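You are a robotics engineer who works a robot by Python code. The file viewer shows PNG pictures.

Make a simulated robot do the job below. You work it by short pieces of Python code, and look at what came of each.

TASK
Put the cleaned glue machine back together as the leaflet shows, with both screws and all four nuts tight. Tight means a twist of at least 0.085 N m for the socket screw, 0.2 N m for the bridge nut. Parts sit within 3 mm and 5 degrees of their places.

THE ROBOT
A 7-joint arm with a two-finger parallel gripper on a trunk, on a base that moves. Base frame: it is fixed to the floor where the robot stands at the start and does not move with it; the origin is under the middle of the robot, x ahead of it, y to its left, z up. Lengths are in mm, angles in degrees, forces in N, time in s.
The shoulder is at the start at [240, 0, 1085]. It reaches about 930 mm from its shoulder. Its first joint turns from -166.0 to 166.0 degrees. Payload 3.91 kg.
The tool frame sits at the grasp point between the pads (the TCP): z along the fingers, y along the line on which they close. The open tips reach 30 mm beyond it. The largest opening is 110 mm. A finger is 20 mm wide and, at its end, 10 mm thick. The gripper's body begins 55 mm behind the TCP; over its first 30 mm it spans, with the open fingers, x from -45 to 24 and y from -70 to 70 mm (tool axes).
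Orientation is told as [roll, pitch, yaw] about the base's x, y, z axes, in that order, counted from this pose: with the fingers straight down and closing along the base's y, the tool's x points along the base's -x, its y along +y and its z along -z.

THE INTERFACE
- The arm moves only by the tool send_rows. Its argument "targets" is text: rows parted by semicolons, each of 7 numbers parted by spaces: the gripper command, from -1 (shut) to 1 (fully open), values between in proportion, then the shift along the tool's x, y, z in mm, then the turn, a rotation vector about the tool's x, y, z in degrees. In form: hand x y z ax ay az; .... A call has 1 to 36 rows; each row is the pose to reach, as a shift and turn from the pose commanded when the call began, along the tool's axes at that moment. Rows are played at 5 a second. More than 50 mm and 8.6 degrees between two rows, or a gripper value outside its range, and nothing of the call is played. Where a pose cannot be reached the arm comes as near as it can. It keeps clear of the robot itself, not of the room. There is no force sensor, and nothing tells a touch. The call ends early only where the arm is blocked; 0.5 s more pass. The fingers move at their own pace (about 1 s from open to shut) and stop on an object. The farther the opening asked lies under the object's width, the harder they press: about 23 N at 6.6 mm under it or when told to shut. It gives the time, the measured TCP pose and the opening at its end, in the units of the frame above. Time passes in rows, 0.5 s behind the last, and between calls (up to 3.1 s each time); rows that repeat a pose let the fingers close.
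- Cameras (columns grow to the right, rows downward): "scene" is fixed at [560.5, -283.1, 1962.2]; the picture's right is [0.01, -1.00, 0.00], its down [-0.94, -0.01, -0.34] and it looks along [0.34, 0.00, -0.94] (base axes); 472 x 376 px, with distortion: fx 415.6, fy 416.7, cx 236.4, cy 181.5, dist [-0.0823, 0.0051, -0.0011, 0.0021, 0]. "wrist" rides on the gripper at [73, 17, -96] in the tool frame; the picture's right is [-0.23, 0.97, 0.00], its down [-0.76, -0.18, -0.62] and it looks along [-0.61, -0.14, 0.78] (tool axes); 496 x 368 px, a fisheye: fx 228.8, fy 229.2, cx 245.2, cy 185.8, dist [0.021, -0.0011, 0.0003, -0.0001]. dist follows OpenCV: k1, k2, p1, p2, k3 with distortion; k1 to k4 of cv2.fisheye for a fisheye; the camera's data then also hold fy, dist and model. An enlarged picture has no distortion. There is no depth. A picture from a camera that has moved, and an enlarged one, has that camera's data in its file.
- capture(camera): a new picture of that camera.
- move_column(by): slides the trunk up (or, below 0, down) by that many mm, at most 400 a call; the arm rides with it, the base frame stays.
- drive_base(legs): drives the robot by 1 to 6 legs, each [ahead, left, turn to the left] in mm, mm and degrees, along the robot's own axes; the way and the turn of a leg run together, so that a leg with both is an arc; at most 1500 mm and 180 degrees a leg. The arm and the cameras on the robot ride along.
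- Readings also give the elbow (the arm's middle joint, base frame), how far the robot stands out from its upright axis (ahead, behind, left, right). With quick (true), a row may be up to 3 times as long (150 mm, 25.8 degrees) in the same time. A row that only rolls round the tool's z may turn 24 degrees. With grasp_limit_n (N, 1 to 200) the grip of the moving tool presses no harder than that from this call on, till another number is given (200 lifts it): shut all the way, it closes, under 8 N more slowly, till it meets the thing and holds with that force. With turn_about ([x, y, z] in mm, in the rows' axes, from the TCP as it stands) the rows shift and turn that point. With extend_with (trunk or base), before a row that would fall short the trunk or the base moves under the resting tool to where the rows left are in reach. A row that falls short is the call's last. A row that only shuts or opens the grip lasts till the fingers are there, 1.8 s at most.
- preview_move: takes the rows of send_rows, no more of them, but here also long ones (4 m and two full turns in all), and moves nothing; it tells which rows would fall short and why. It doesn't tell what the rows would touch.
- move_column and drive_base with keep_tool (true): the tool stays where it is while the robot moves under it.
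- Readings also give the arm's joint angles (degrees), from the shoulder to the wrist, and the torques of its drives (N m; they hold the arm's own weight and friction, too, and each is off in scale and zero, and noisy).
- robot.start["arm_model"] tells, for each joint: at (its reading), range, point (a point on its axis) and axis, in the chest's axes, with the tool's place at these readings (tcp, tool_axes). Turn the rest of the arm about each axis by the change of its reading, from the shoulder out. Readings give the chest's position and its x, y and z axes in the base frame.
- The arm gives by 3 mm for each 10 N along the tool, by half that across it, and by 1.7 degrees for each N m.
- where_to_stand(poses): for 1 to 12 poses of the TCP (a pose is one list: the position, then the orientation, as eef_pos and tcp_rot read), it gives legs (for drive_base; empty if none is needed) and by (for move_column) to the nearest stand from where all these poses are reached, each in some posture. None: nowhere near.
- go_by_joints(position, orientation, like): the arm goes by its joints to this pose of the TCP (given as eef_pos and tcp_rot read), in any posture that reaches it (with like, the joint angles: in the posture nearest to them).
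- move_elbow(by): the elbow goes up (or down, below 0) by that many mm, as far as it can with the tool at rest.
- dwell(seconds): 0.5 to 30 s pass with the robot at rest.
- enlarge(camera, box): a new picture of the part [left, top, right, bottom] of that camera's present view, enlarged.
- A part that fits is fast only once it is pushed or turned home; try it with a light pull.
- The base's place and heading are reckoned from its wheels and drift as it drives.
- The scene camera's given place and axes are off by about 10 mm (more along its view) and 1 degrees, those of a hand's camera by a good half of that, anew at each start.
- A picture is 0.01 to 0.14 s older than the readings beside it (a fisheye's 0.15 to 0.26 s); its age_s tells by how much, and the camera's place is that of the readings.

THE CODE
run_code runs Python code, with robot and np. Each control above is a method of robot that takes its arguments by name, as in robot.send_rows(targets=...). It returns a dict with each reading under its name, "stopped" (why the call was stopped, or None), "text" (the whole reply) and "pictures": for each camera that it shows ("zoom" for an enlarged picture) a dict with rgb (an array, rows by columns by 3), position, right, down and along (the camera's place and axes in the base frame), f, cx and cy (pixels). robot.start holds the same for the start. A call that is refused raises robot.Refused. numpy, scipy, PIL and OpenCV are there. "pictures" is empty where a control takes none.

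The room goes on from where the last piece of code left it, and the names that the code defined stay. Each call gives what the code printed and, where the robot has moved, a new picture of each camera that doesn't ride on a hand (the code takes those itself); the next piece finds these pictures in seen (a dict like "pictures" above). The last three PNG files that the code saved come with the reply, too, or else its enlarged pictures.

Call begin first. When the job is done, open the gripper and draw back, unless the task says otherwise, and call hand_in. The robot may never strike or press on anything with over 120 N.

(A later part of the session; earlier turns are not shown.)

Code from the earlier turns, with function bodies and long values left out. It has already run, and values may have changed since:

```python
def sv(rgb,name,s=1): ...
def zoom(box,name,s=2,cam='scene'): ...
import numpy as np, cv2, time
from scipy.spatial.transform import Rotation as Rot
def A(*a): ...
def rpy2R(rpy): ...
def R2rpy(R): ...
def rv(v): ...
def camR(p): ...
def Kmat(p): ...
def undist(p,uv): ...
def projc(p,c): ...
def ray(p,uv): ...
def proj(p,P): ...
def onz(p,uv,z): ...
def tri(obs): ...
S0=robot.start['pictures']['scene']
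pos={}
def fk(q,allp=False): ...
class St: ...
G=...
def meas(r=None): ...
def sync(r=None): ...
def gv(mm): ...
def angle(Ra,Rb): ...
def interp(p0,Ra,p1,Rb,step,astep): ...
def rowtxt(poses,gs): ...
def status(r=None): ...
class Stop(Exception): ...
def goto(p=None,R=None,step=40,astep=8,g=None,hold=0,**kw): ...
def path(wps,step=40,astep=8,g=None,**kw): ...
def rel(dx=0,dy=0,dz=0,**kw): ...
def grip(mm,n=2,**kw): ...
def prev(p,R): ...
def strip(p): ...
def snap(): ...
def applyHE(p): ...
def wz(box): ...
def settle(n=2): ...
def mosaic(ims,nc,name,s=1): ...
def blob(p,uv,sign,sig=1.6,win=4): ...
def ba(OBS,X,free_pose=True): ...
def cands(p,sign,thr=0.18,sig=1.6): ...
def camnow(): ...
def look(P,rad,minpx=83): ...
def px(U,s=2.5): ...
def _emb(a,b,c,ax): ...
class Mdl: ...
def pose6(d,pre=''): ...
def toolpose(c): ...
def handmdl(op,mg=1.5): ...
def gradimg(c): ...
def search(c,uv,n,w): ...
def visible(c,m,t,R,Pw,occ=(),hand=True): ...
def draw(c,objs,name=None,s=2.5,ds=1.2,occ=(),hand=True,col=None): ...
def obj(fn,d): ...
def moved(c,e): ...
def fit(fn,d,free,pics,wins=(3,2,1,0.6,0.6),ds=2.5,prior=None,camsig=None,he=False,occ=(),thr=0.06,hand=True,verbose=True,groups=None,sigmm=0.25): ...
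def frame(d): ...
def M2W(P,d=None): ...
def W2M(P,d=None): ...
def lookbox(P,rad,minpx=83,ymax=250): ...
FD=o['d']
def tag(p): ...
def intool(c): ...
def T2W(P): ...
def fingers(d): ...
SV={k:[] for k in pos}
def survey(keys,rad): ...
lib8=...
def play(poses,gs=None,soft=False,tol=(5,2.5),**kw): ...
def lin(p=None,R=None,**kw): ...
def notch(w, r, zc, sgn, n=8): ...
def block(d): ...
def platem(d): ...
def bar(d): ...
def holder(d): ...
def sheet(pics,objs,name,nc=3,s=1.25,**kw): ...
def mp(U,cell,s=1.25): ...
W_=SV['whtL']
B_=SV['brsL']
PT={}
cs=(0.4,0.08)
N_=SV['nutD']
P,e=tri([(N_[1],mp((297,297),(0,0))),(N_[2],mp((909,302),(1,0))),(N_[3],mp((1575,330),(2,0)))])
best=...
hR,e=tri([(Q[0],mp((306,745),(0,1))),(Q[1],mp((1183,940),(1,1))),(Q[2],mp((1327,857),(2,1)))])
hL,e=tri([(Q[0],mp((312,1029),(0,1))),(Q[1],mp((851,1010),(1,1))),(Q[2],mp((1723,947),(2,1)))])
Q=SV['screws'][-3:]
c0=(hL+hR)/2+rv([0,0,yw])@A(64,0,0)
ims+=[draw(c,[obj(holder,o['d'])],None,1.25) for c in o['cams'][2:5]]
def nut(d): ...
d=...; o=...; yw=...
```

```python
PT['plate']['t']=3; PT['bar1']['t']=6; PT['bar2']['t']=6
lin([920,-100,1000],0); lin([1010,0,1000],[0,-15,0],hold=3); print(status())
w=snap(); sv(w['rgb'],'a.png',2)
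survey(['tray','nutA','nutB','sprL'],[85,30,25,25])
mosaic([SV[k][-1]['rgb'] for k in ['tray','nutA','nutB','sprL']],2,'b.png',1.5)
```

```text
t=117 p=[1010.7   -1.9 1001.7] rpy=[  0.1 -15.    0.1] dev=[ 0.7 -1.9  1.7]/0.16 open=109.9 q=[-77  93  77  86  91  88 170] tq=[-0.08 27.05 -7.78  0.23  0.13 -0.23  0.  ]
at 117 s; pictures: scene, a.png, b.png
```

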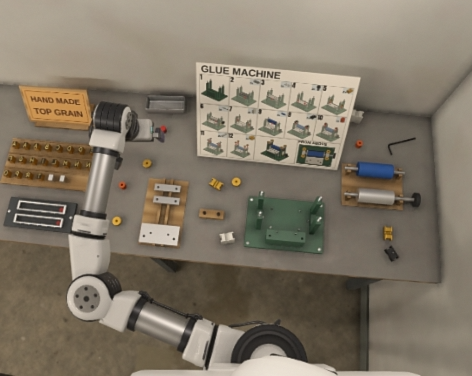

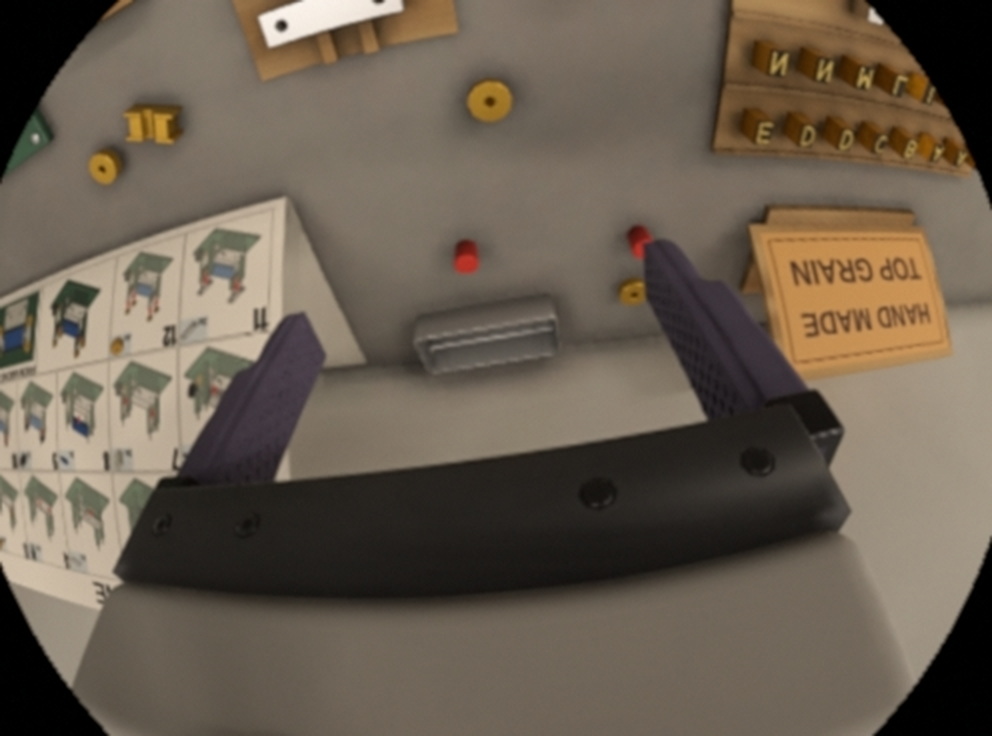

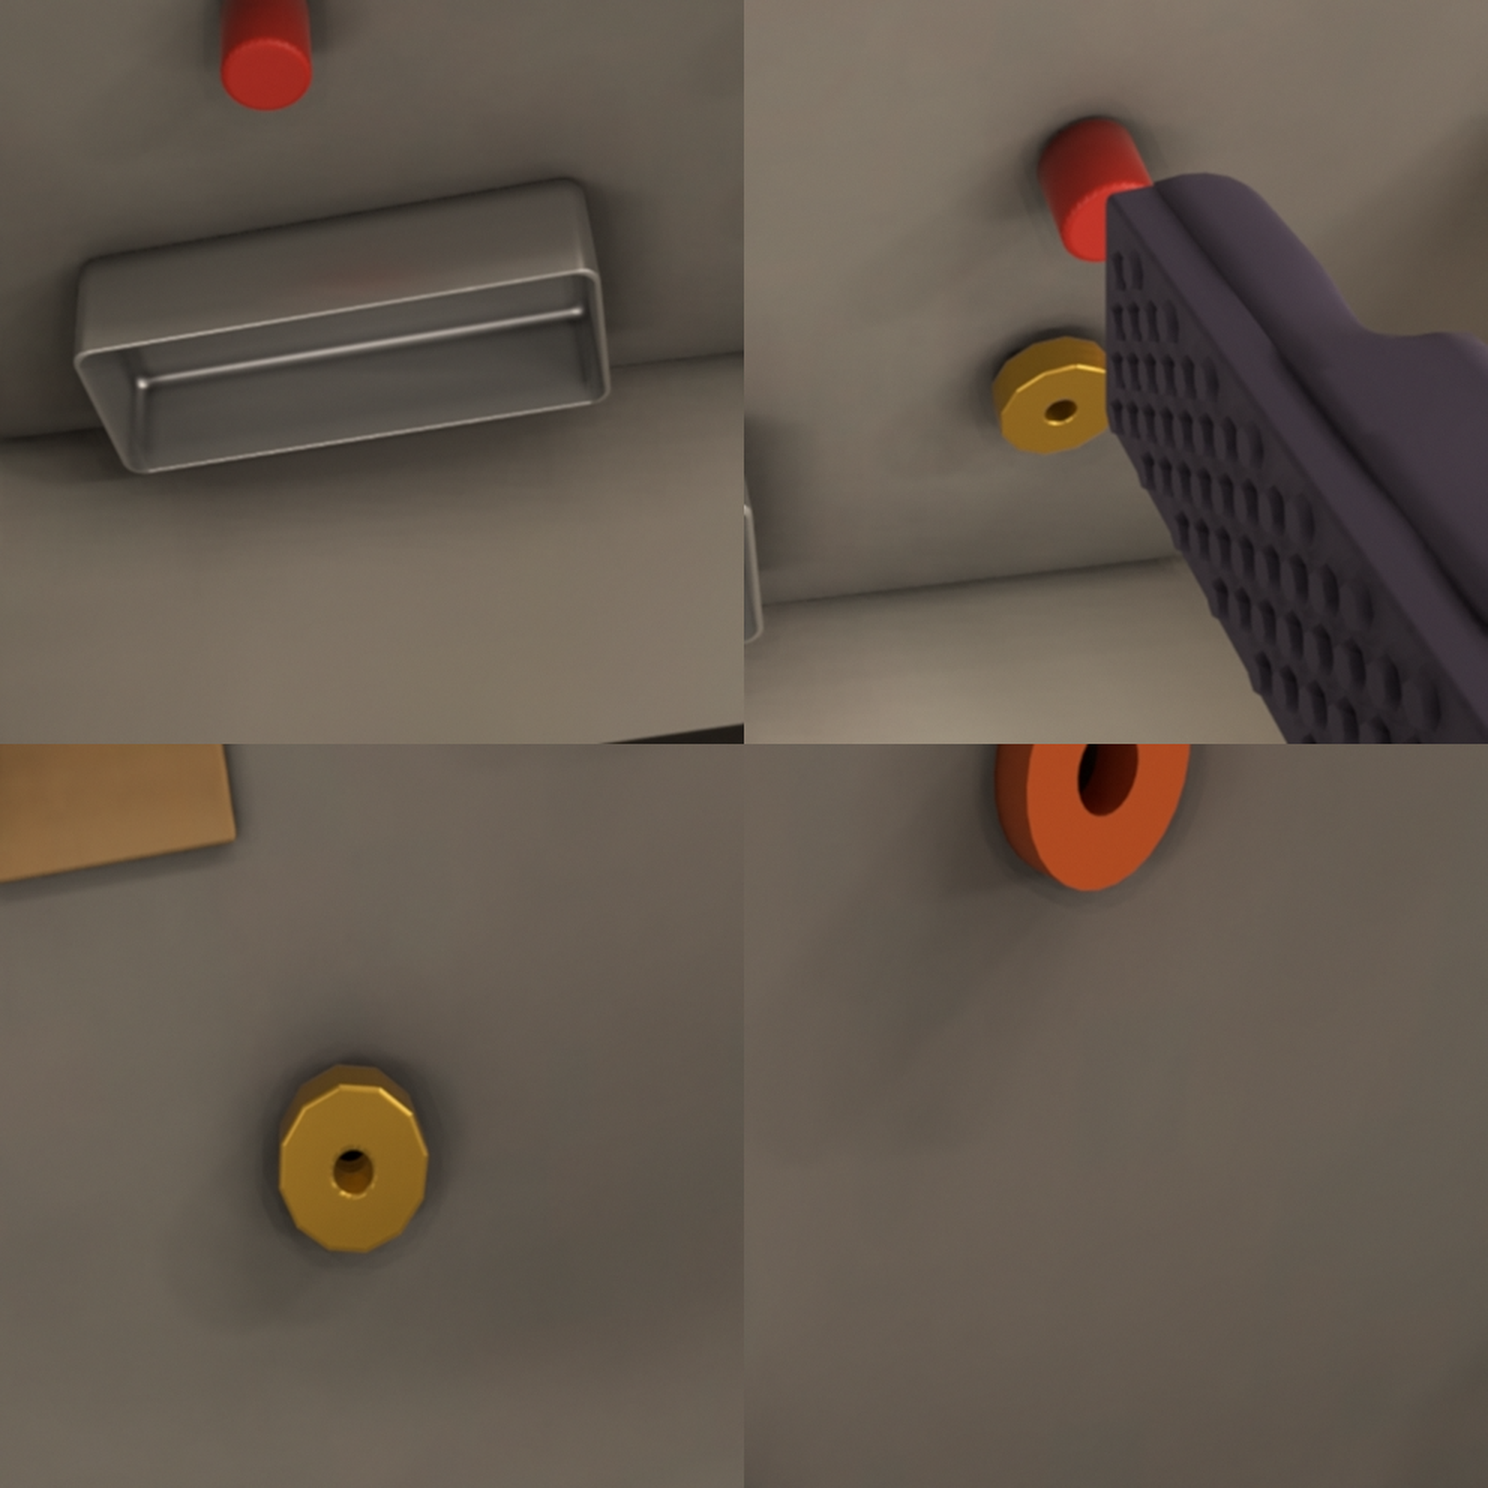

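```python
print('wall',onz(w,(300/2,370/2),800),onz(w,(600/2,341/2),800),'leaf',onz(w,(288/2,197/2),800),onz(w,(366/2,363/2),800))
print('reds',onz(w,(467/2,259/2),822),onz(w,(641/2,247/2),822))
lin([900,-150,1050],0)
r=robot.drive_base(legs=[[80,170,0]]); print(r['text']); G.r=robot.dwell(seconds=1); sync(); print(status())
```

```text
wall [1227.36 -231.14  800.  ] [1265.91   69.05  800.  ] leaf [1044.72 -137.81  800.  ] [1236.44 -158.79  800.  ]
reds [1120.57  -26.49  822.  ] [1137.88   99.45  822.  ]
t: 120.6
eef_pos: [978.6, 16.4, 1051.0]
tcp_rot: [-0.1, -0.2, 0.0]
opening: 109.9
joint angles: [-79.4, 101.3, 73.3, 109.7, 73.6, 101.2, 146.2]
joint torques: [-0.15, 22.1, -7.19, -1.55, -0.02, -0.01, 0.12]
elbow: [667.3, 183.8, 1176.5]
trunk travel left (down, up): [-610.0, 73.0]
robot x, y, heading: [328.6, -151.0, -0.1]
stands out: [699.0, 340.0, 409.0, 340.0]
chest position: [468.7, -154.0, 1094.4]
chest axes: [[1.0, -0.0018, -0.0001], [0.0018, 1.0, -0.0003], [0.0001, 0.0003, 1.0]]
t=122 p=[ 978.7   16.6 1051.1] rpy=[-0.1 -0.2  0. ] dev=[0. 0. 0.]/0.00 open=109.9 q=[-79 101  73 110  74 101 146] tq=[-0.07 21.71 -7.12 -1.52  0.02  0.02  0.05]
at 122 s; pictures: scene
```

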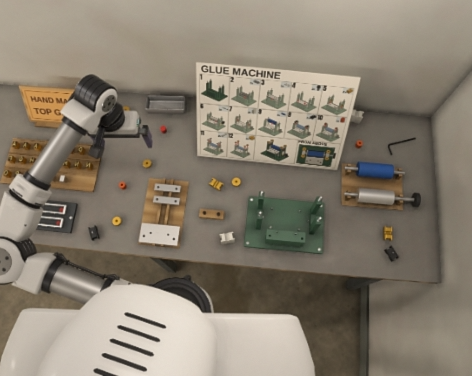

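```python
lib9=r'''
def sync(r=None):
    if r is not None: G.r=r
    G.p,G.R=meas(); G.hist=[(G.p.copy(),G.R.copy(),*meas())]
def retrack():
    """fold the last (settled, free) reading into the estimate of the commanded pose"""
    p,R=meas()
    if np.linalg.norm(p-G.p)>3.5 or getattr(G,'contact',False): return
    if np.linalg.norm(p-G.hist[-1][2])<0.25 and angle(R,G.hist[-1][3])<0.15: return
    G.hist.append((G.p.copy(),G.R.copy(),p,R)); H=G.hist=G.hist[-40:]
    c=G.p.copy(); J=[];r=[]
    for gp,gR,mp_,mR in H:
        d=gp-c; S=np.array([[0,d[2],-d[1]],[-d[2],0,d[0]],[d[1],-d[0],0]])
        J.append(np.c_[np.eye(3),S]/0.85); r.append((mp_-gp)/0.85)
        J.append(np.c_[np.zeros((3,3)),np.eye(3)]/0.0026); r.append(Rot.from_matrix(mR@gR.T).as_rotvec()/0.0026)
    x=np.linalg.lstsq(np.concatenate(J),np.concatenate(r),rcond=None)[0]; Re=Rot.from_rotvec(x[3:]).as_matrix()
    G.hist=[(c+Re@(gp-c)+x[:3],Re@gR,a,b) for gp,gR,a,b in H]; G.p=c+x[:3]; G.R=Re@G.R
def go(p=None,R=None,check=True,**kw):
    """move, settle, and update the tracker"""
    kw.setdefault('hold',3); r=(lin if check else goto)(p,R,**kw); retrack(); return r
def frameviews(occ=()):
    return [lookbox(M2W([[-73,s*10,57],[-73,s*55,57],[-36,s*80,140],[36,s*80,140],[36,s*30,0]]),8) for s in (1,-1)]
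def shift_world(old,new):
    t0,R0_=pose6(old); t1,R1_=pose6(new); Rr=R1_@R0_.T; dy=new['yaw']-old['yaw']
    for k,d in PT.items():
        p=Rr@(A(d['x'],d['y'],d['z'])-t0)+t1; d['x'],d['y'],d['z']=p; d['yaw']+=dy
    for k in pos: pos[k]=Rr@(pos[k]-t0)+t1
def register(views,occ=(),wins=(6,4,3,2,1,0.7),fn=None):
    global FD
    pics=[]
    for p,o in views: go(p,o); pics+=frameviews()
    fn=fn or frame
    o=fit(fn,FD,['x','y','yaw'],pics,wins=wins[:3],ds=4,camsig=(0.4,0.08),occ=occ)
    o=fit(fn,o['d'],['x','y','z','yaw'],pics,wins=wins[3:],ds=4,camsig=(0.4,0.08),occ=occ,sigmm=0.2)
    return o
'''
exec(lib9); open('lib9.py','w').write(lib9)
sync()
go([900,-200,1050],0)
o=register([([850,-380,1030],-5),([850,-380,1030],60),([840,-370,1030],130)])
print(status()); print(FD['x'],FD['y'],FD['z'],FD['yaw']); print(o['E'])
sheet(o['cams'],[obj(frame,o['d'])],'a.png',ds=2)
```

```text
x=845.37(0.23) y=-395.40(0.23) yaw=-5.10(0.05) | med 0.18 inl 0.76 n [528, 458, 533, 761, 486, 493]
x=845.35(0.23) y=-395.45(0.23) z=809.85(0.23) yaw=-5.08(0.05) | med 0.16 inl 0.75 n [511, 455, 517, 745, 477, 486]
t=130 p=[ 840.6 -368.8 1029.3] rpy=[  0.    0.  129.8] dev=[ 0.54  0.94 -0.54]/0.17 open=109.9 q=[-31 110  74 129  65  89 -50] tq=[ 0.12 16.68 -6.68 -2.18  0.07  0.    0.13] 
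844.9860318753846 -395.10256566338717 810 -5.07991521179089
[[ 0.14 -0.26  0.    0.09 -0.05 -0.  ]
 [-0.21  0.41  0.16  0.04  0.02 -0.03]
 [ 0.07 -0.15 -0.16 -0.06  0.05  0.04]]
at 130 s; pictures: scene, a.png
```

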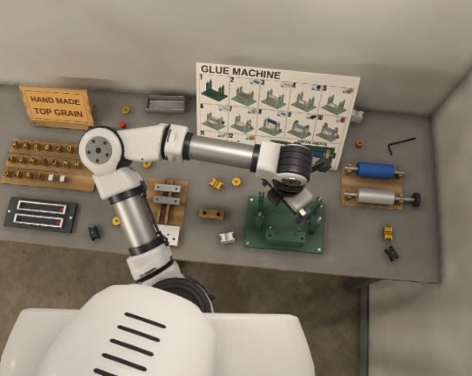

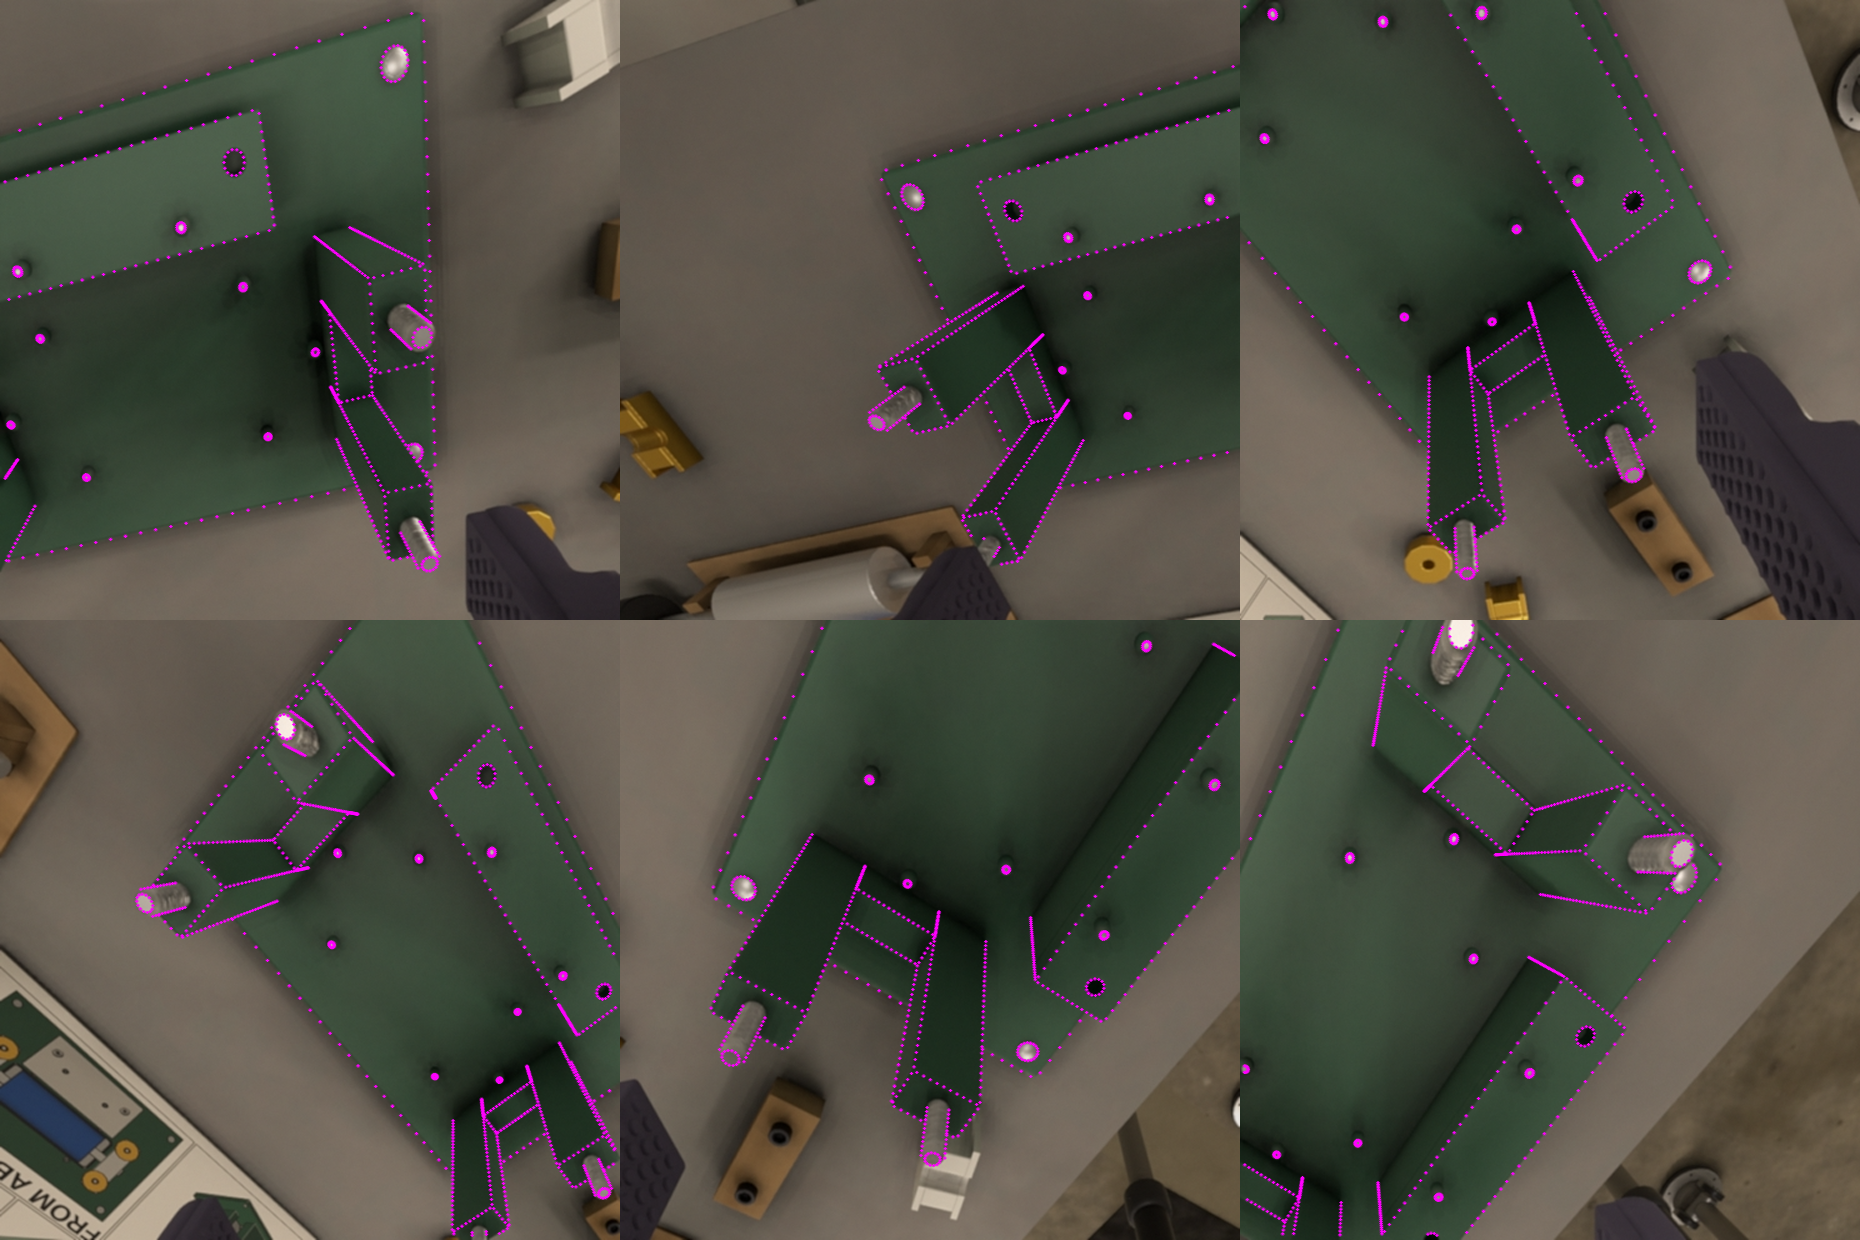

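```python
shift_world(FD,o['d']); FD=o['d']
go([900,-150,1050],40); go([1000,10,1020],-5)
for p,o_ in [([1150,-10,940],[0,-5,-5]),([1140,70,930],[0,0,-25]),([1120,0,950],[0,0,35])]:
    go(p,o_); print(status()); survey(['tray','nutA'],[75,25])
    if p[1]==70: w=snap()
mosaic([c['rgb'] for k in ['tray','nutA'] for c in SV[k][-3:]],3,'a.png',1.25); sv(w['rgb'],'b.png',2)
```

```text
t=137 p=[1148.8   -8.6  938.2] rpy=[ 0.  -4.9 -5.2] dev=[-0.97  1.21 -1.41]/0.22 open=109.9 q=[-57  94  88  84  88  88 158] tq=[-0.55 28.15 -7.92 -0.16  0.14 -0.11 -0.01] 
Traceback (most recent call last):
  File "code36", line 4, in <module>
    go(p,o_); print(status()); survey(['tray','nutA'],[75,25])
    ~~^^^^^^
Stop: would fall short: row 1 (row 1: joint 7 at its end (1 is at the shoulder); short by 42.0 mm and 11.0 degrees; another posture of the arm reaches the last pose; with extend_with the robot looks for a place from which the rows are in reach)
at 137 s; pictures: scene, 261_zoom.png, 262_zoom.png
```

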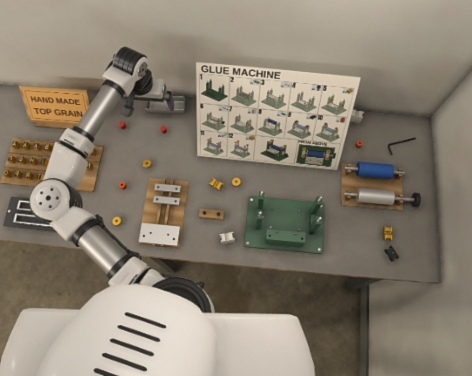

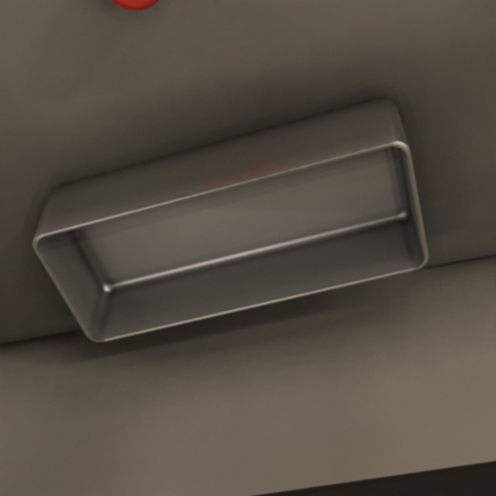

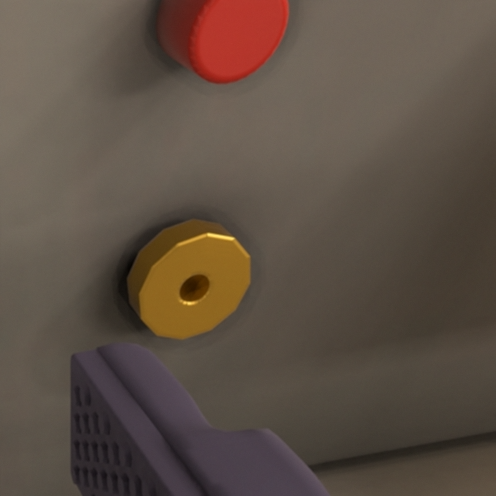

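```python
for p,o_ in [([1140,80,930],[0,0,10]),([1110,-10,960],[0,0,40])]:
    go(p,o_); print(status()); survey(['tray','nutA'],[75,25])
    if p[1]==80: w=snap()
mosaic([c['rgb'] for k in ['tray','nutA'] for c in SV[k][-3:]],3,'a.png',1.25); sv(w['rgb'],'b.png',2)
```

```text
t=138 p=[1140.6   80.2  930.8] rpy=[ 0.  -0.2  9.9] dev=[0.44 0.2  0.59]/0.19 open=109.9 q=[-59  94  89  74  86  92 156] tq=[ 0.14 30.55 -7.31 -0.07  0.07 -0.01  0.03] 
t=140 p=[1109.7  -10.6  959. ] rpy=[ 0.1 -0.1 39.8] dev=[-0.3  -0.51 -0.9 ]/0.23 open=109.9 q=[-60  98  88  89  83  93 111] tq=[ 0.11 26.55 -7.82 -1.07 -0.05  0.03  0.07]
at 140 s; pictures: scene, a.png, b.png
```

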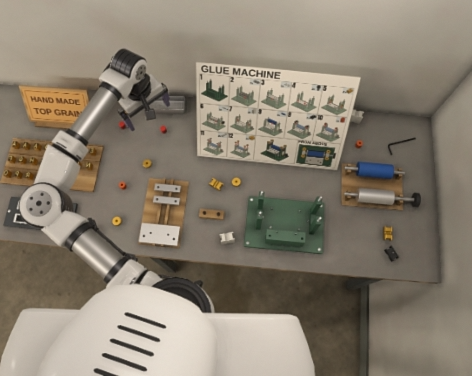

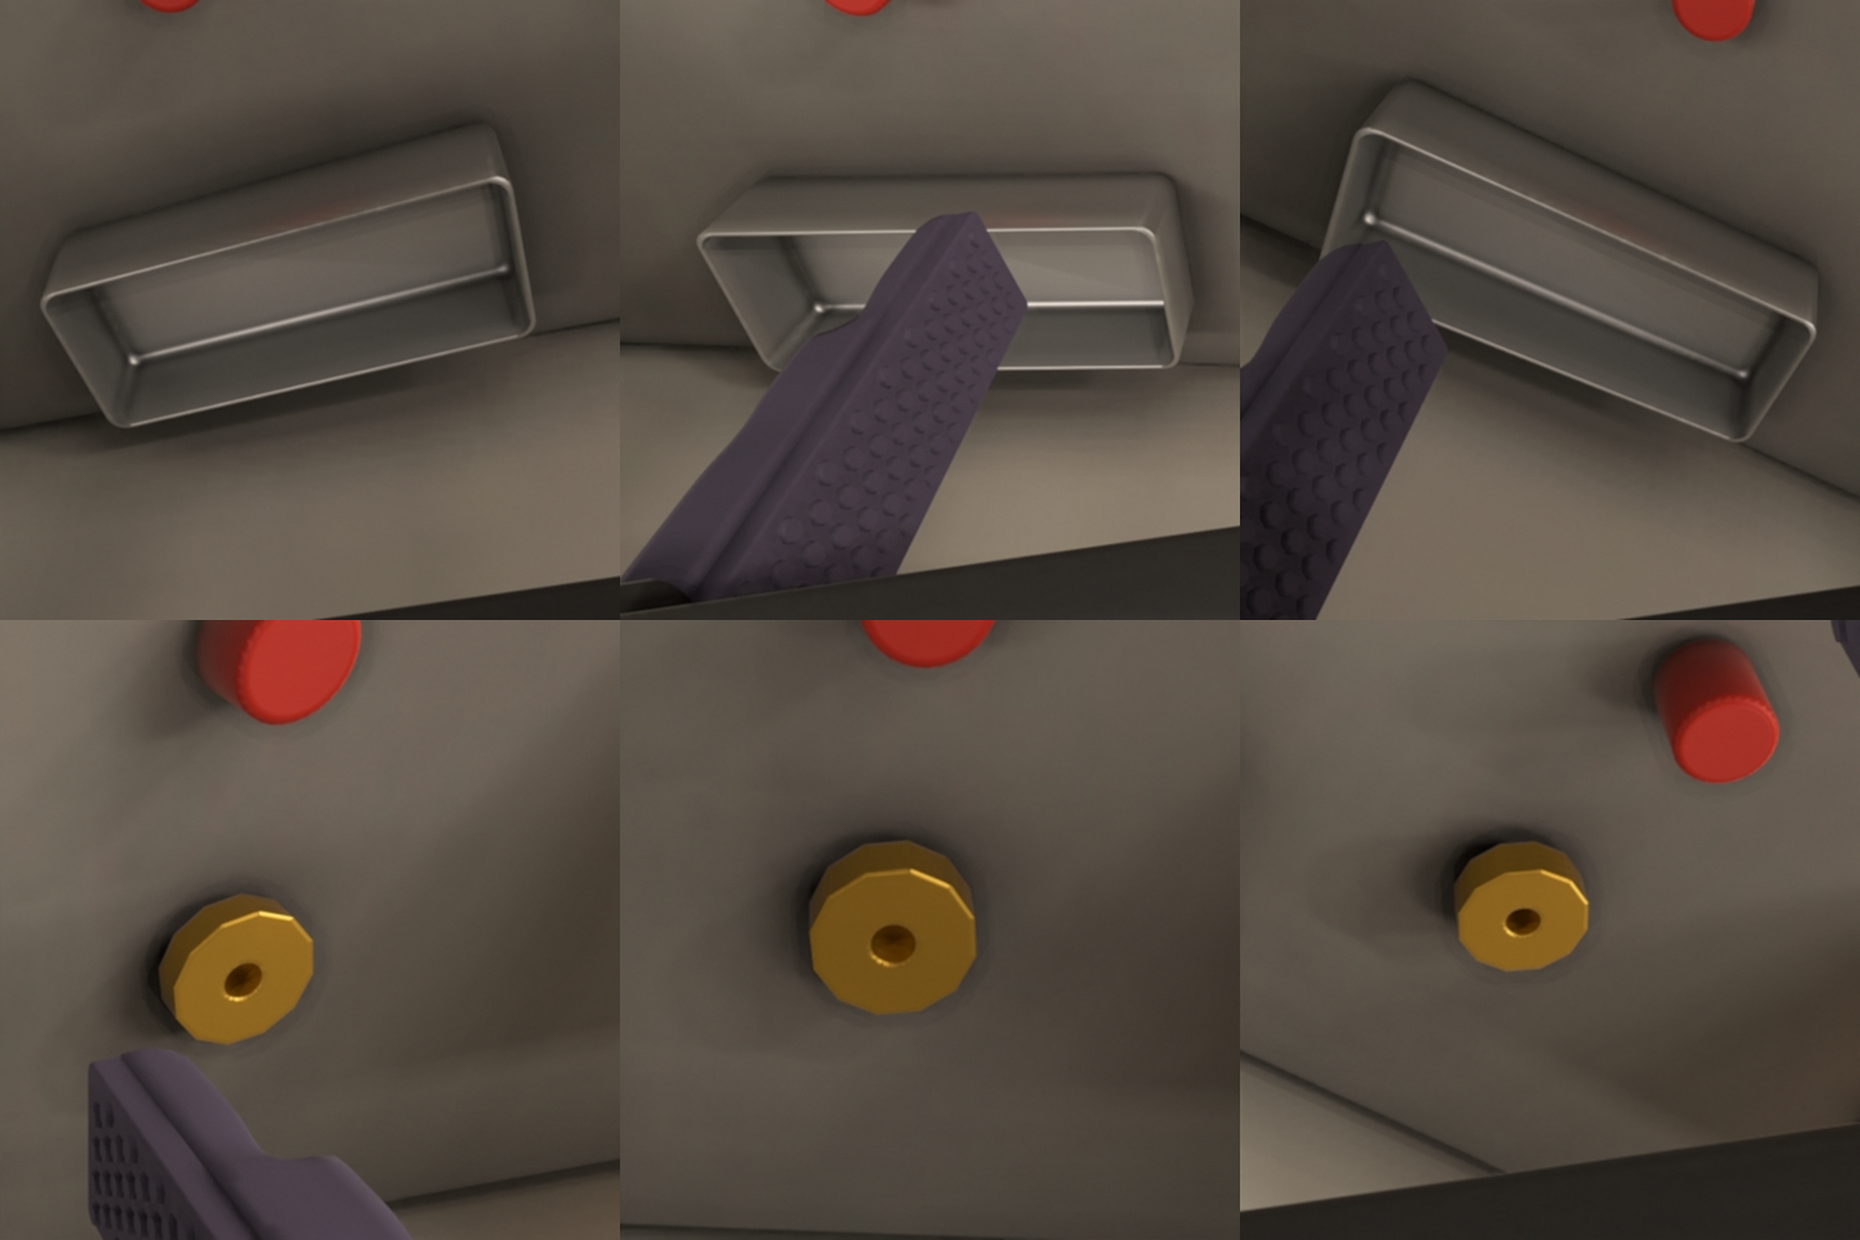

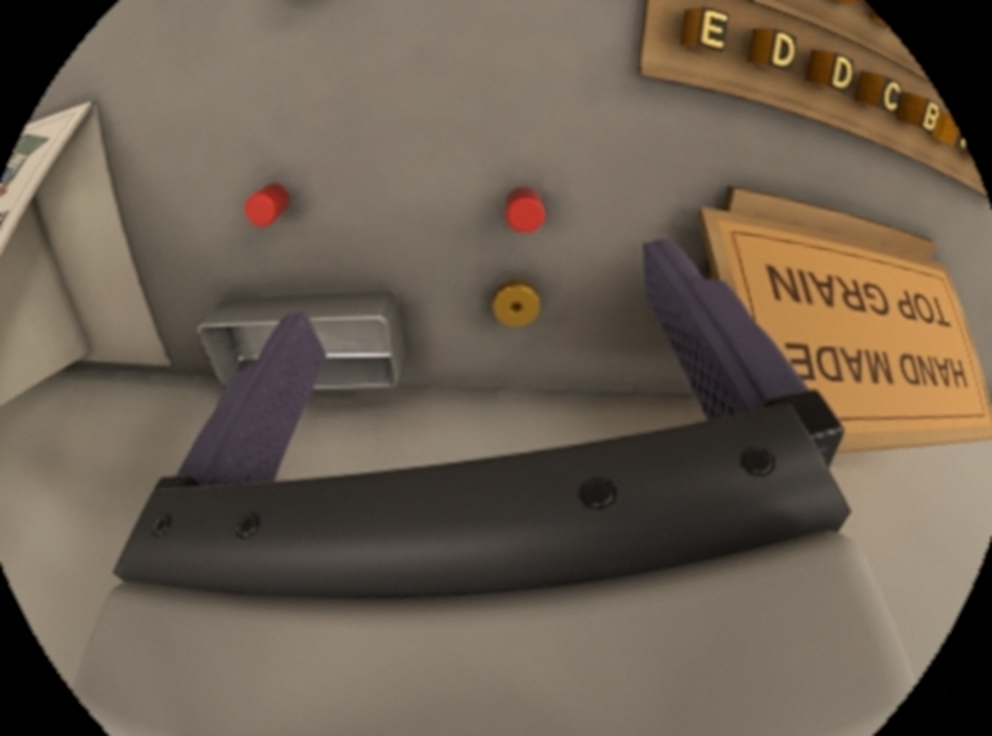

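```python
def rrect(a,b,r,n=4):
    out=[]
    for k,(sx,sy) in enumerate([(1,1),(-1,1),(-1,-1),(1,-1)]):
        for t in np.linspace(k*np.pi/2,(k+1)*np.pi/2,n+1): out.append((sx*(a-r)+r*np.cos(t),sy*(b-r)+r*np.sin(t)))
    return out
def tray(d):
    m=Mdl(); p=rrect(d['W']/2,d['L']/2,d['r']); m.prism(p,'z',0,d['h'],sharp=[0]*len(p)); return m
T_=SV['tray'][-3:]
for U in [((42,301),(698,238),(1358,128)),((511,177),(1154,228),(1817,324)),((535,333),(1177,367),(1745,442))]:
    print(tri([(T_[i],mp(U[i],(i,0))) for i in range(3)]))
N_=SV['nutA'][-3:]; P,e=tri([(N_[i],mp(U,(i,1))) for i,U in enumerate([(243,980),(892,944),(1523,921)])]); print(P,e)
def fitnut(P,pics,**kw):
    best=None
    for yw in (0,10,20):
        d=dict(x=P[0],y=P[1],z=P[2],yaw=yw,t=9.1,D=24.7,r=3.28)
        o=fit(nut,d,['x','y','z','yaw'],pics,wins=(2,1.5,1,.6,.6),camsig=cs,ds=1.5,sigmm=.15,verbose=False,prior={'z':0.3},**kw)
        if best is None or o['inl']>best['inl']: best=o
    print({k:round(best['d'][k],2) for k in ['x','y','z','yaw']},best['inl'],best['med']); return best
o=fitnut([P[0],P[1],813.3],N_); PT['nutA']=o['d']
print('wall',[onz(T_[i],mp(U,(i,0)),800) for i,U in [(0,(5,431)),(0,(610,321)),(1,(630,343))]],[onz(N_[i],mp(U,(i,1)),800) for i,U in [(0,(610,1160)),(1,(700,1227)),(2,(1400,1125))]])
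print('sign',onz(w,(733/2,188/2),808),tri([(w,(703/2,209/2)),(S0,(94,126))]),onz(S0,(88,91),900), 'leaf',onz(w,(92/2,102/2),800),onz(w,(168/2,364/2),800))
print('reds',onz(w,(264/2,208/2),822),onz(w,(526/2,214/2),822))
```

```text
(array([1187.15,  -88.77,  829.29]), array([0.35, 0.52, 0.68]))
(array([1189.54,   29.99,  828.32]), array([0.86, 0.45, 0.41]))
(array([1233.2 ,   28.58,  832.14]), array([0.55, 0.15, 0.4 ]))
[1194.61   97.68  815.37] [0.19 0.44 0.25]
{'x': np.float64(1195.2), 'y': np.float64(97.98), 'z': np.float64(813.83), 'yaw': np.float64(3.07)} 0.9923371647509579 0.053944652571156125
wall [array([1245.52, -141.41,  800.  ]), array([1262.54,   51.56,  800.  ]), array([1242.71, -157.84,  800.  ])] [array([1273.52,  183.76,  800.  ]), array([1261.85,   62.39,  800.  ]), array([1267.99,  114.67,  800.  ])]
sign [1126.8   212.72  808.  ] (array([1084.75,  114.1 ,  965.58]), array([5.94, 5.94])) [1232.91  168.56  900.  ] leaf [1040.92 -140.3   800.  ] [1232.68 -159.76  800.  ]
reds [1124.44  -25.01  822.  ] [1139.31  102.7   822.  ]
at 140 s; pictures: none, as the robot has not moved
```

```python
d=dict(x=1210,y=-29.5,z=800,yaw=-1.5,W=48,L=120,r=4,h=30)
o=fit(tray,d,['x','y','yaw','W','L','h'],T_,wins=(4,3,2,1.5,1),camsig=cs,ds=2.5,thr=0.04)
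o=fit(tray,o['d'],['x','y','z','yaw','W','L','h','r'],T_,wins=(1.5,1,1),camsig=cs,ds=2.5,thr=0.04,prior={'z':0.5}); PT['tray']=o['d']
sheet(o['cams'],[obj(tray,o['d'])],'a.png',ds=2)
z=zoom([90,40,200,130],'b.png',2.5)
```

```text
x=1209.84(0.33) y=-30.20(0.27) yaw=-1.42(0.08) W=46.48(0.12) L=119.32(0.18) h=31.28(0.13) | med 0.05 inl 0.92 n [144, 127, 127]
x=1209.69(0.42) y=-30.14(0.29) z=800.25(0.46) yaw=-1.42(0.08) W=46.43(0.15) L=119.24(0.28) h=31.24(0.15) r=4.10(0.30) | med 0.05 inl 0.95 n [142, 123, 125]
at 140 s; pictures: a.png, b.png
```

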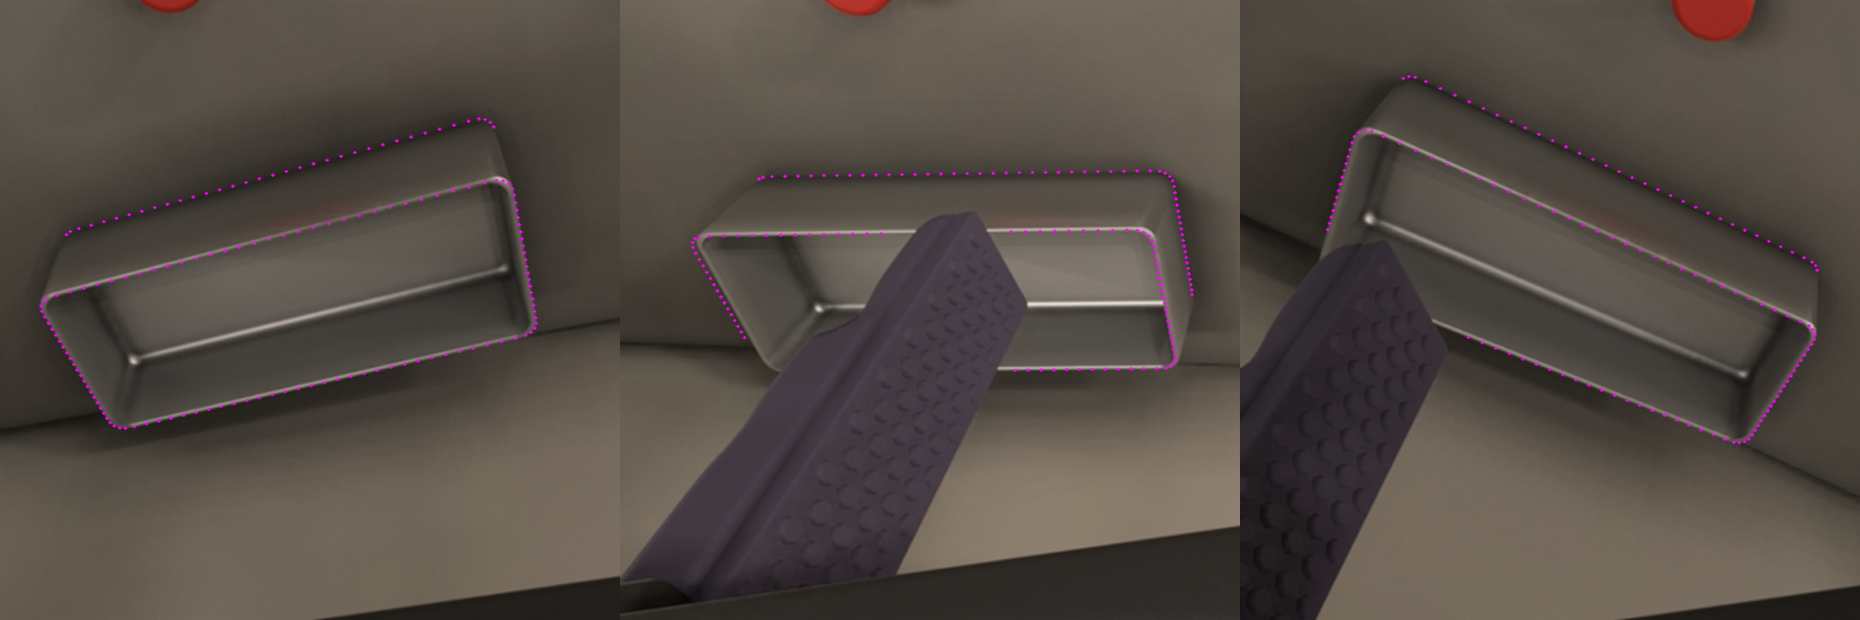

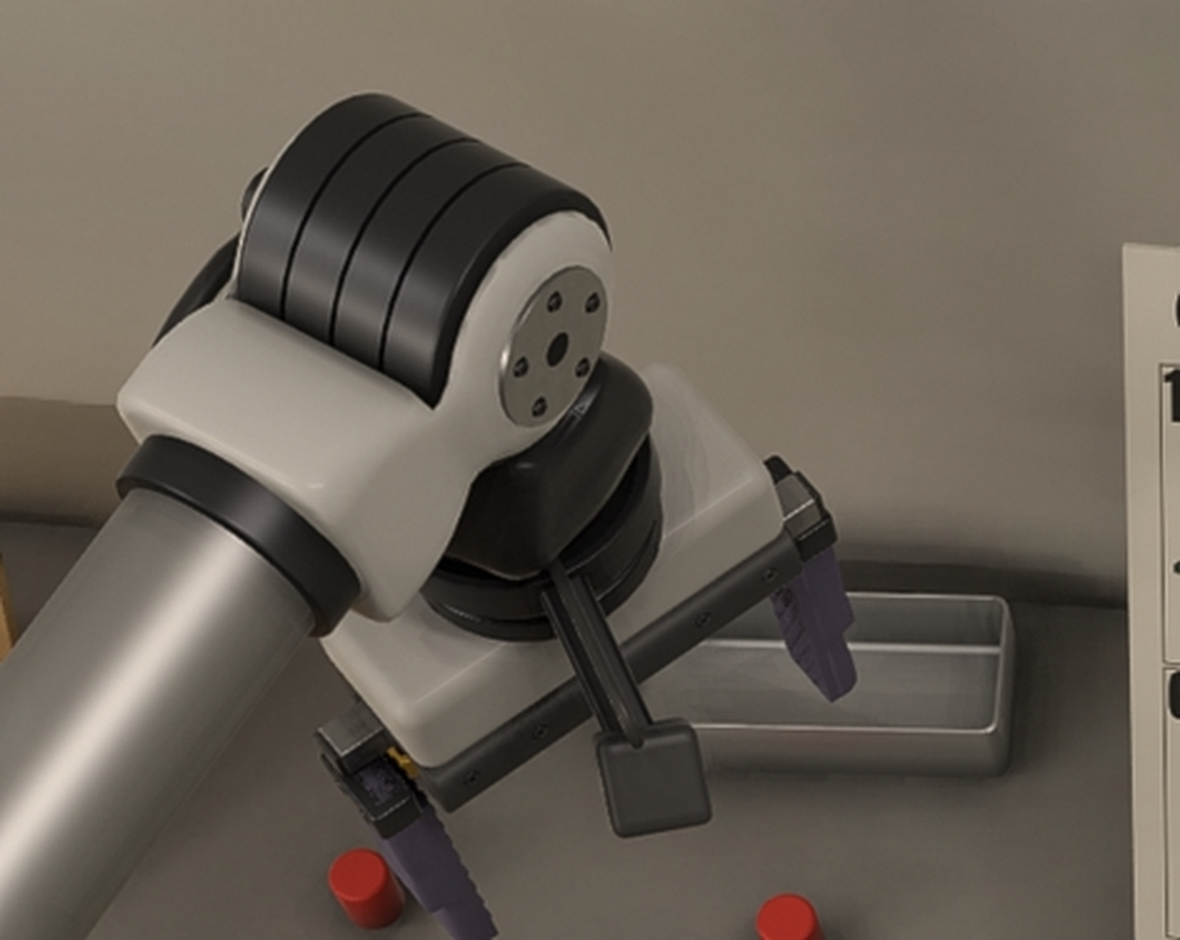

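```python
PT['tray'].update(W=47.5,L=119.6,z=800,h=31.3)
def tip2tcp(tip,R): return np.array(tip,float)-30*R[:,2]
t,R=pose6(PT['tray']); Rg=rpy2R([0,-15,PT['tray']['yaw']])
tipT=t+R@A(2.5,59.0,12)
go([1130,20,940],[0,-15,0]); grip(26,4)
go(tip2tcp(tipT+A(0,0,45),Rg),Rg); print(status())
c=look(tipT,60); draw(c,[obj(tray,PT['tray'])],'a.png',2)
print(prev(tip2tcp(tipT,Rg),Rg))
```

```text
t=145 p=[1206.3   30.2  884.1] rpy=[  0.  -15.2  -1.4] dev=[ 0.39  1.11 -1.72]/0.20 open=25.4 q=[-56  90  91  76  95  74 160] tq=[-0.26 30.18 -7.85  0.19  0.17 -0.26  0.01] 
every row is in reach
at 145 s; pictures: scene, a.png
```

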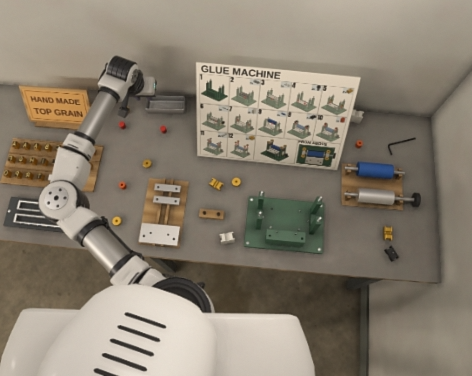

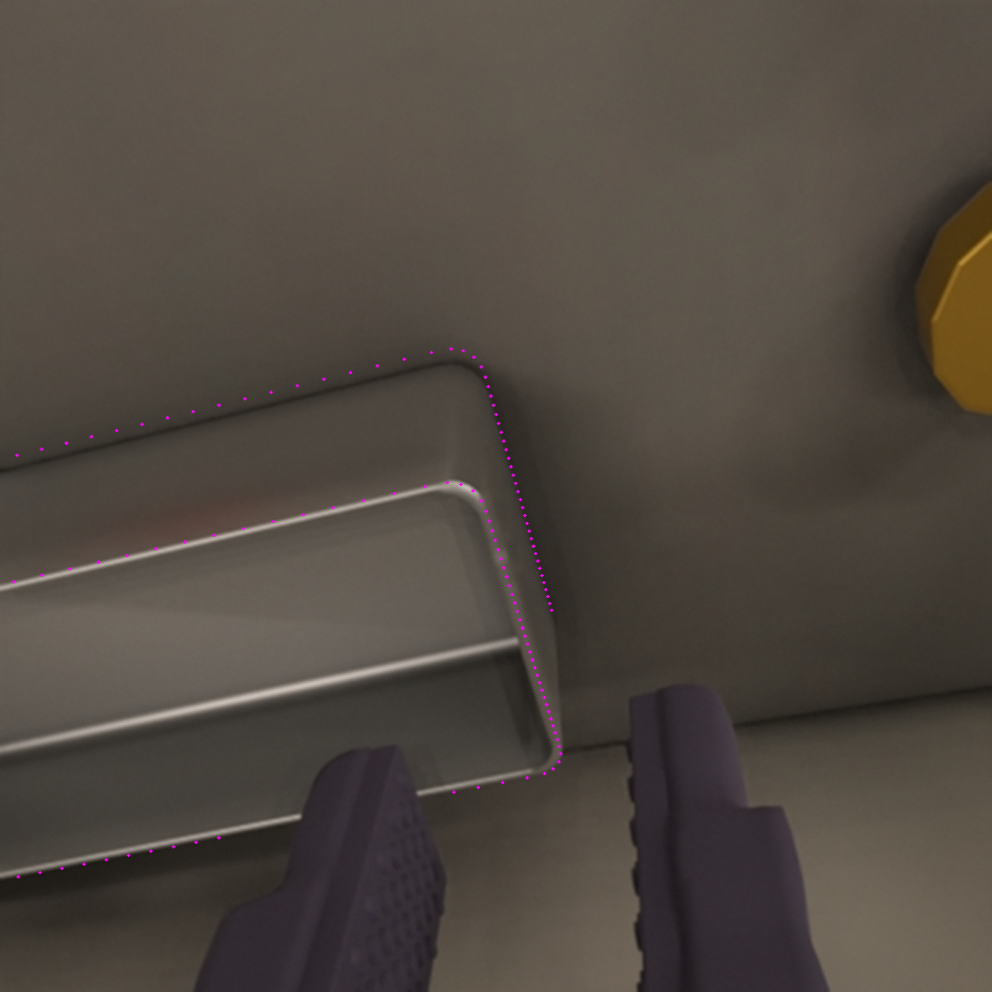

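```python
go(tip2tcp(tipT,Rg),Rg,step=12); print(status())
c0=look(tipT,60)
grip(0,6); print(status())
go(G.p+A(-3,0,15),step=6); print(status())
c=look(tipT+A(0,-20,15),70)
d=dict(PT['tray']); d['z']+=15; d['x']-=3
mosaic([draw(c0,[obj(tray,PT['tray'])],None,1.7),draw(c,[obj(tray,d)],None,1.7)],2,'a.png')
```

```text
t=147 p=[1205.    29.4  842.4] rpy=[  0.  -15.2  -1.4] dev=[-0.84  0.36  1.25]/0.18 open=25.4 q=[-56  86  94  75  98  71 160] tq=[ 0.04 29.35 -8.13  0.03  0.05 -0.15  0.08] 
t=149 p=[1205.    29.2  842.5] rpy=[ -0.1 -15.3  -1.5] dev=[-0.84  0.16  1.35]/0.32 open=2.5 q=[-56  86  94  75  98  71 160] tq=[-0.36 29.44 -7.79 -0.16  0.13 -0.12  0.03] 
t=150 p=[1203.3   29.8  855. ] rpy=[  0.2 -15.2  -1.4] dev=[ 0.42  0.68 -1.1 ]/0.26 open=2.6 q=[-56  88  93  76  97  72 160] tq=[ 0.1  29.99 -8.36 -0.09  0.05 -0.3   0.04]
at 150 s; pictures: scene, a.png
```

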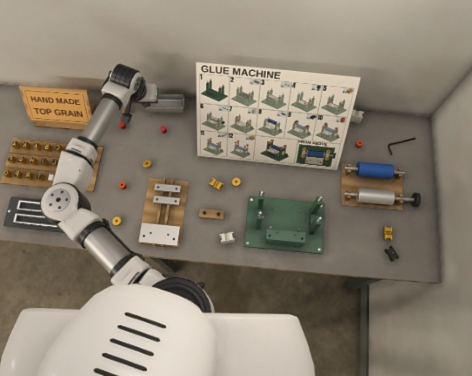

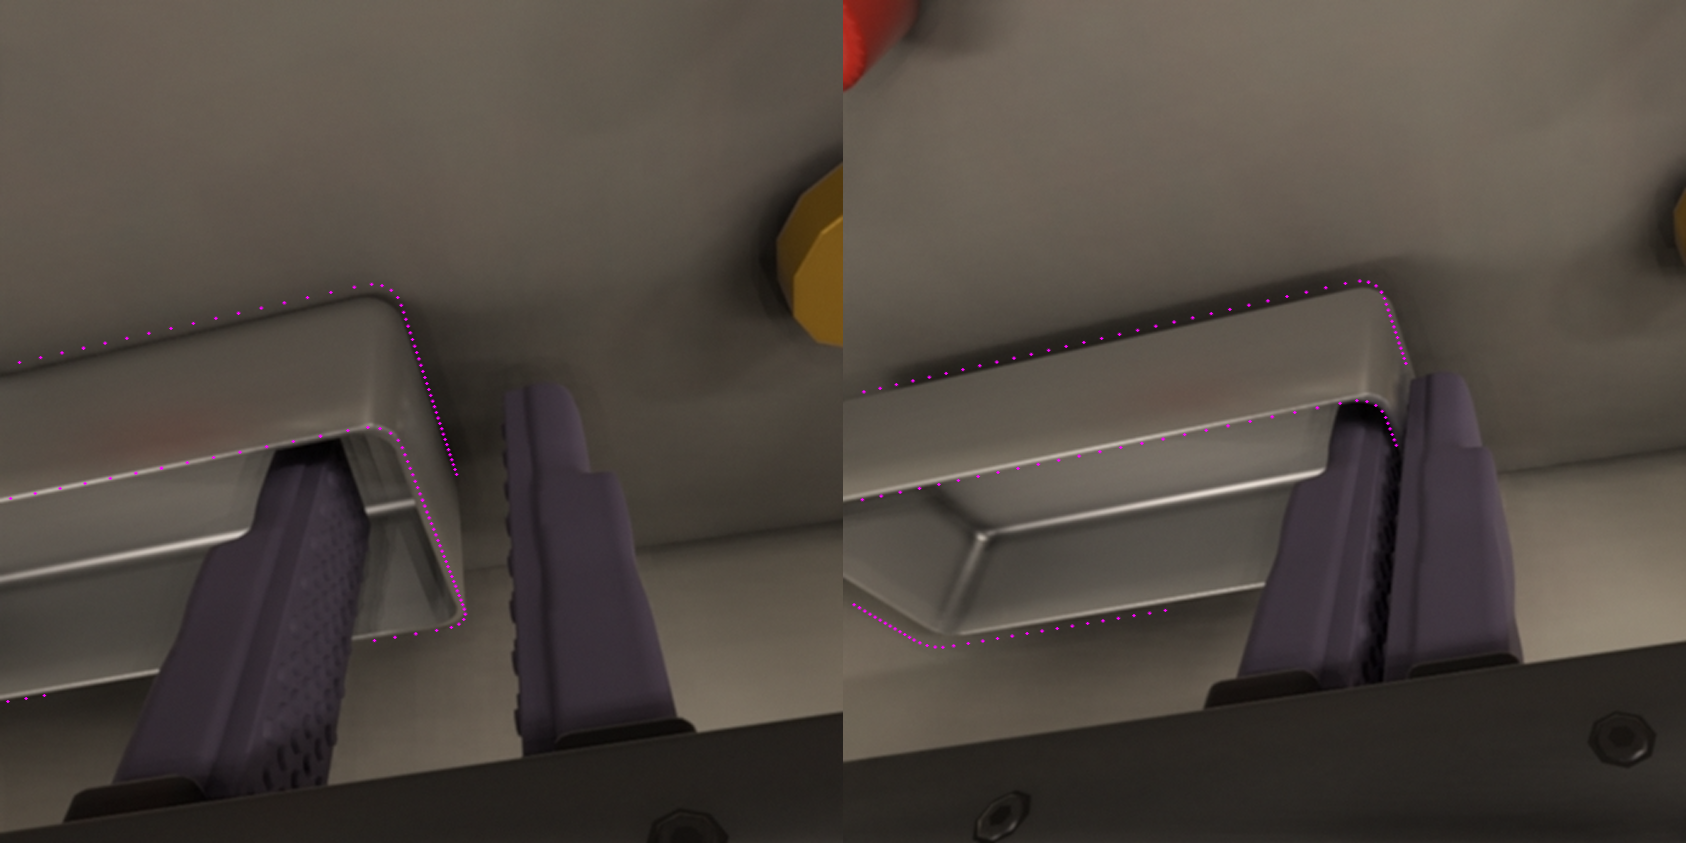

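```python
go(G.p+A(-10,0,40),step=15)
yS=8; Rs=rpy2R([0,-15,yS]); cS=A(1060,-52,800); tipS=cS+rv([0,0,yS])@A(2.5,59,12)
print(prev(tip2tcp(tipS+A(0,0,55),Rs),Rs))
go(tip2tcp(tipS+A(0,0,55),Rs),Rs,step=20); print(status())
go(tip2tcp(tipS+A(0,0,8),Rs),Rs,step=12)
go(tip2tcp(tipS+A(0,0,0.0),Rs),Rs,step=3); print(status())
grip(22,5)
go(G.p+A(0,0,50),step=15); print(status())
PT['tray'].update(x=cS[0],y=cS[1],yaw=yS)
c=look(cS+A(0,0,15),80); draw(c,[obj(tray,PT['tray'])],'a.png',2)
```

```text
every row is in reach
t=154 p=[1047.9    5.8  896.7] rpy=[ -0.2 -14.9   8. ] dev=[1.24 0.11 0.69]/0.22 open=2.6 q=[-77  93  90 114  98  78 134] tq=[-0.02 21.97 -8.55 -0.56  0.16 -0.28  0.09] 
t=156 p=[1046.8    4.5  841.8] rpy=[ -0.1 -15.    8. ] dev=[ 0.21 -1.12  0.78]/0.09 open=2.7 q=[-76  90  96 114 104  74 132] tq=[-0.38 22.68 -7.58  0.09  0.16 -0.01  0.07] 
t=159 p=[1047.7    5.4  890.7] rpy=[ -0.1 -15.    8. ] dev=[ 1.04 -0.2  -0.29]/0.09 open=21.7 q=[-77  93  91 114  98  77 133] tq=[-0.13 21.64 -7.79 -0.36  0.2  -0.15  0.04]
at 159 s; pictures: scene, a.png
```

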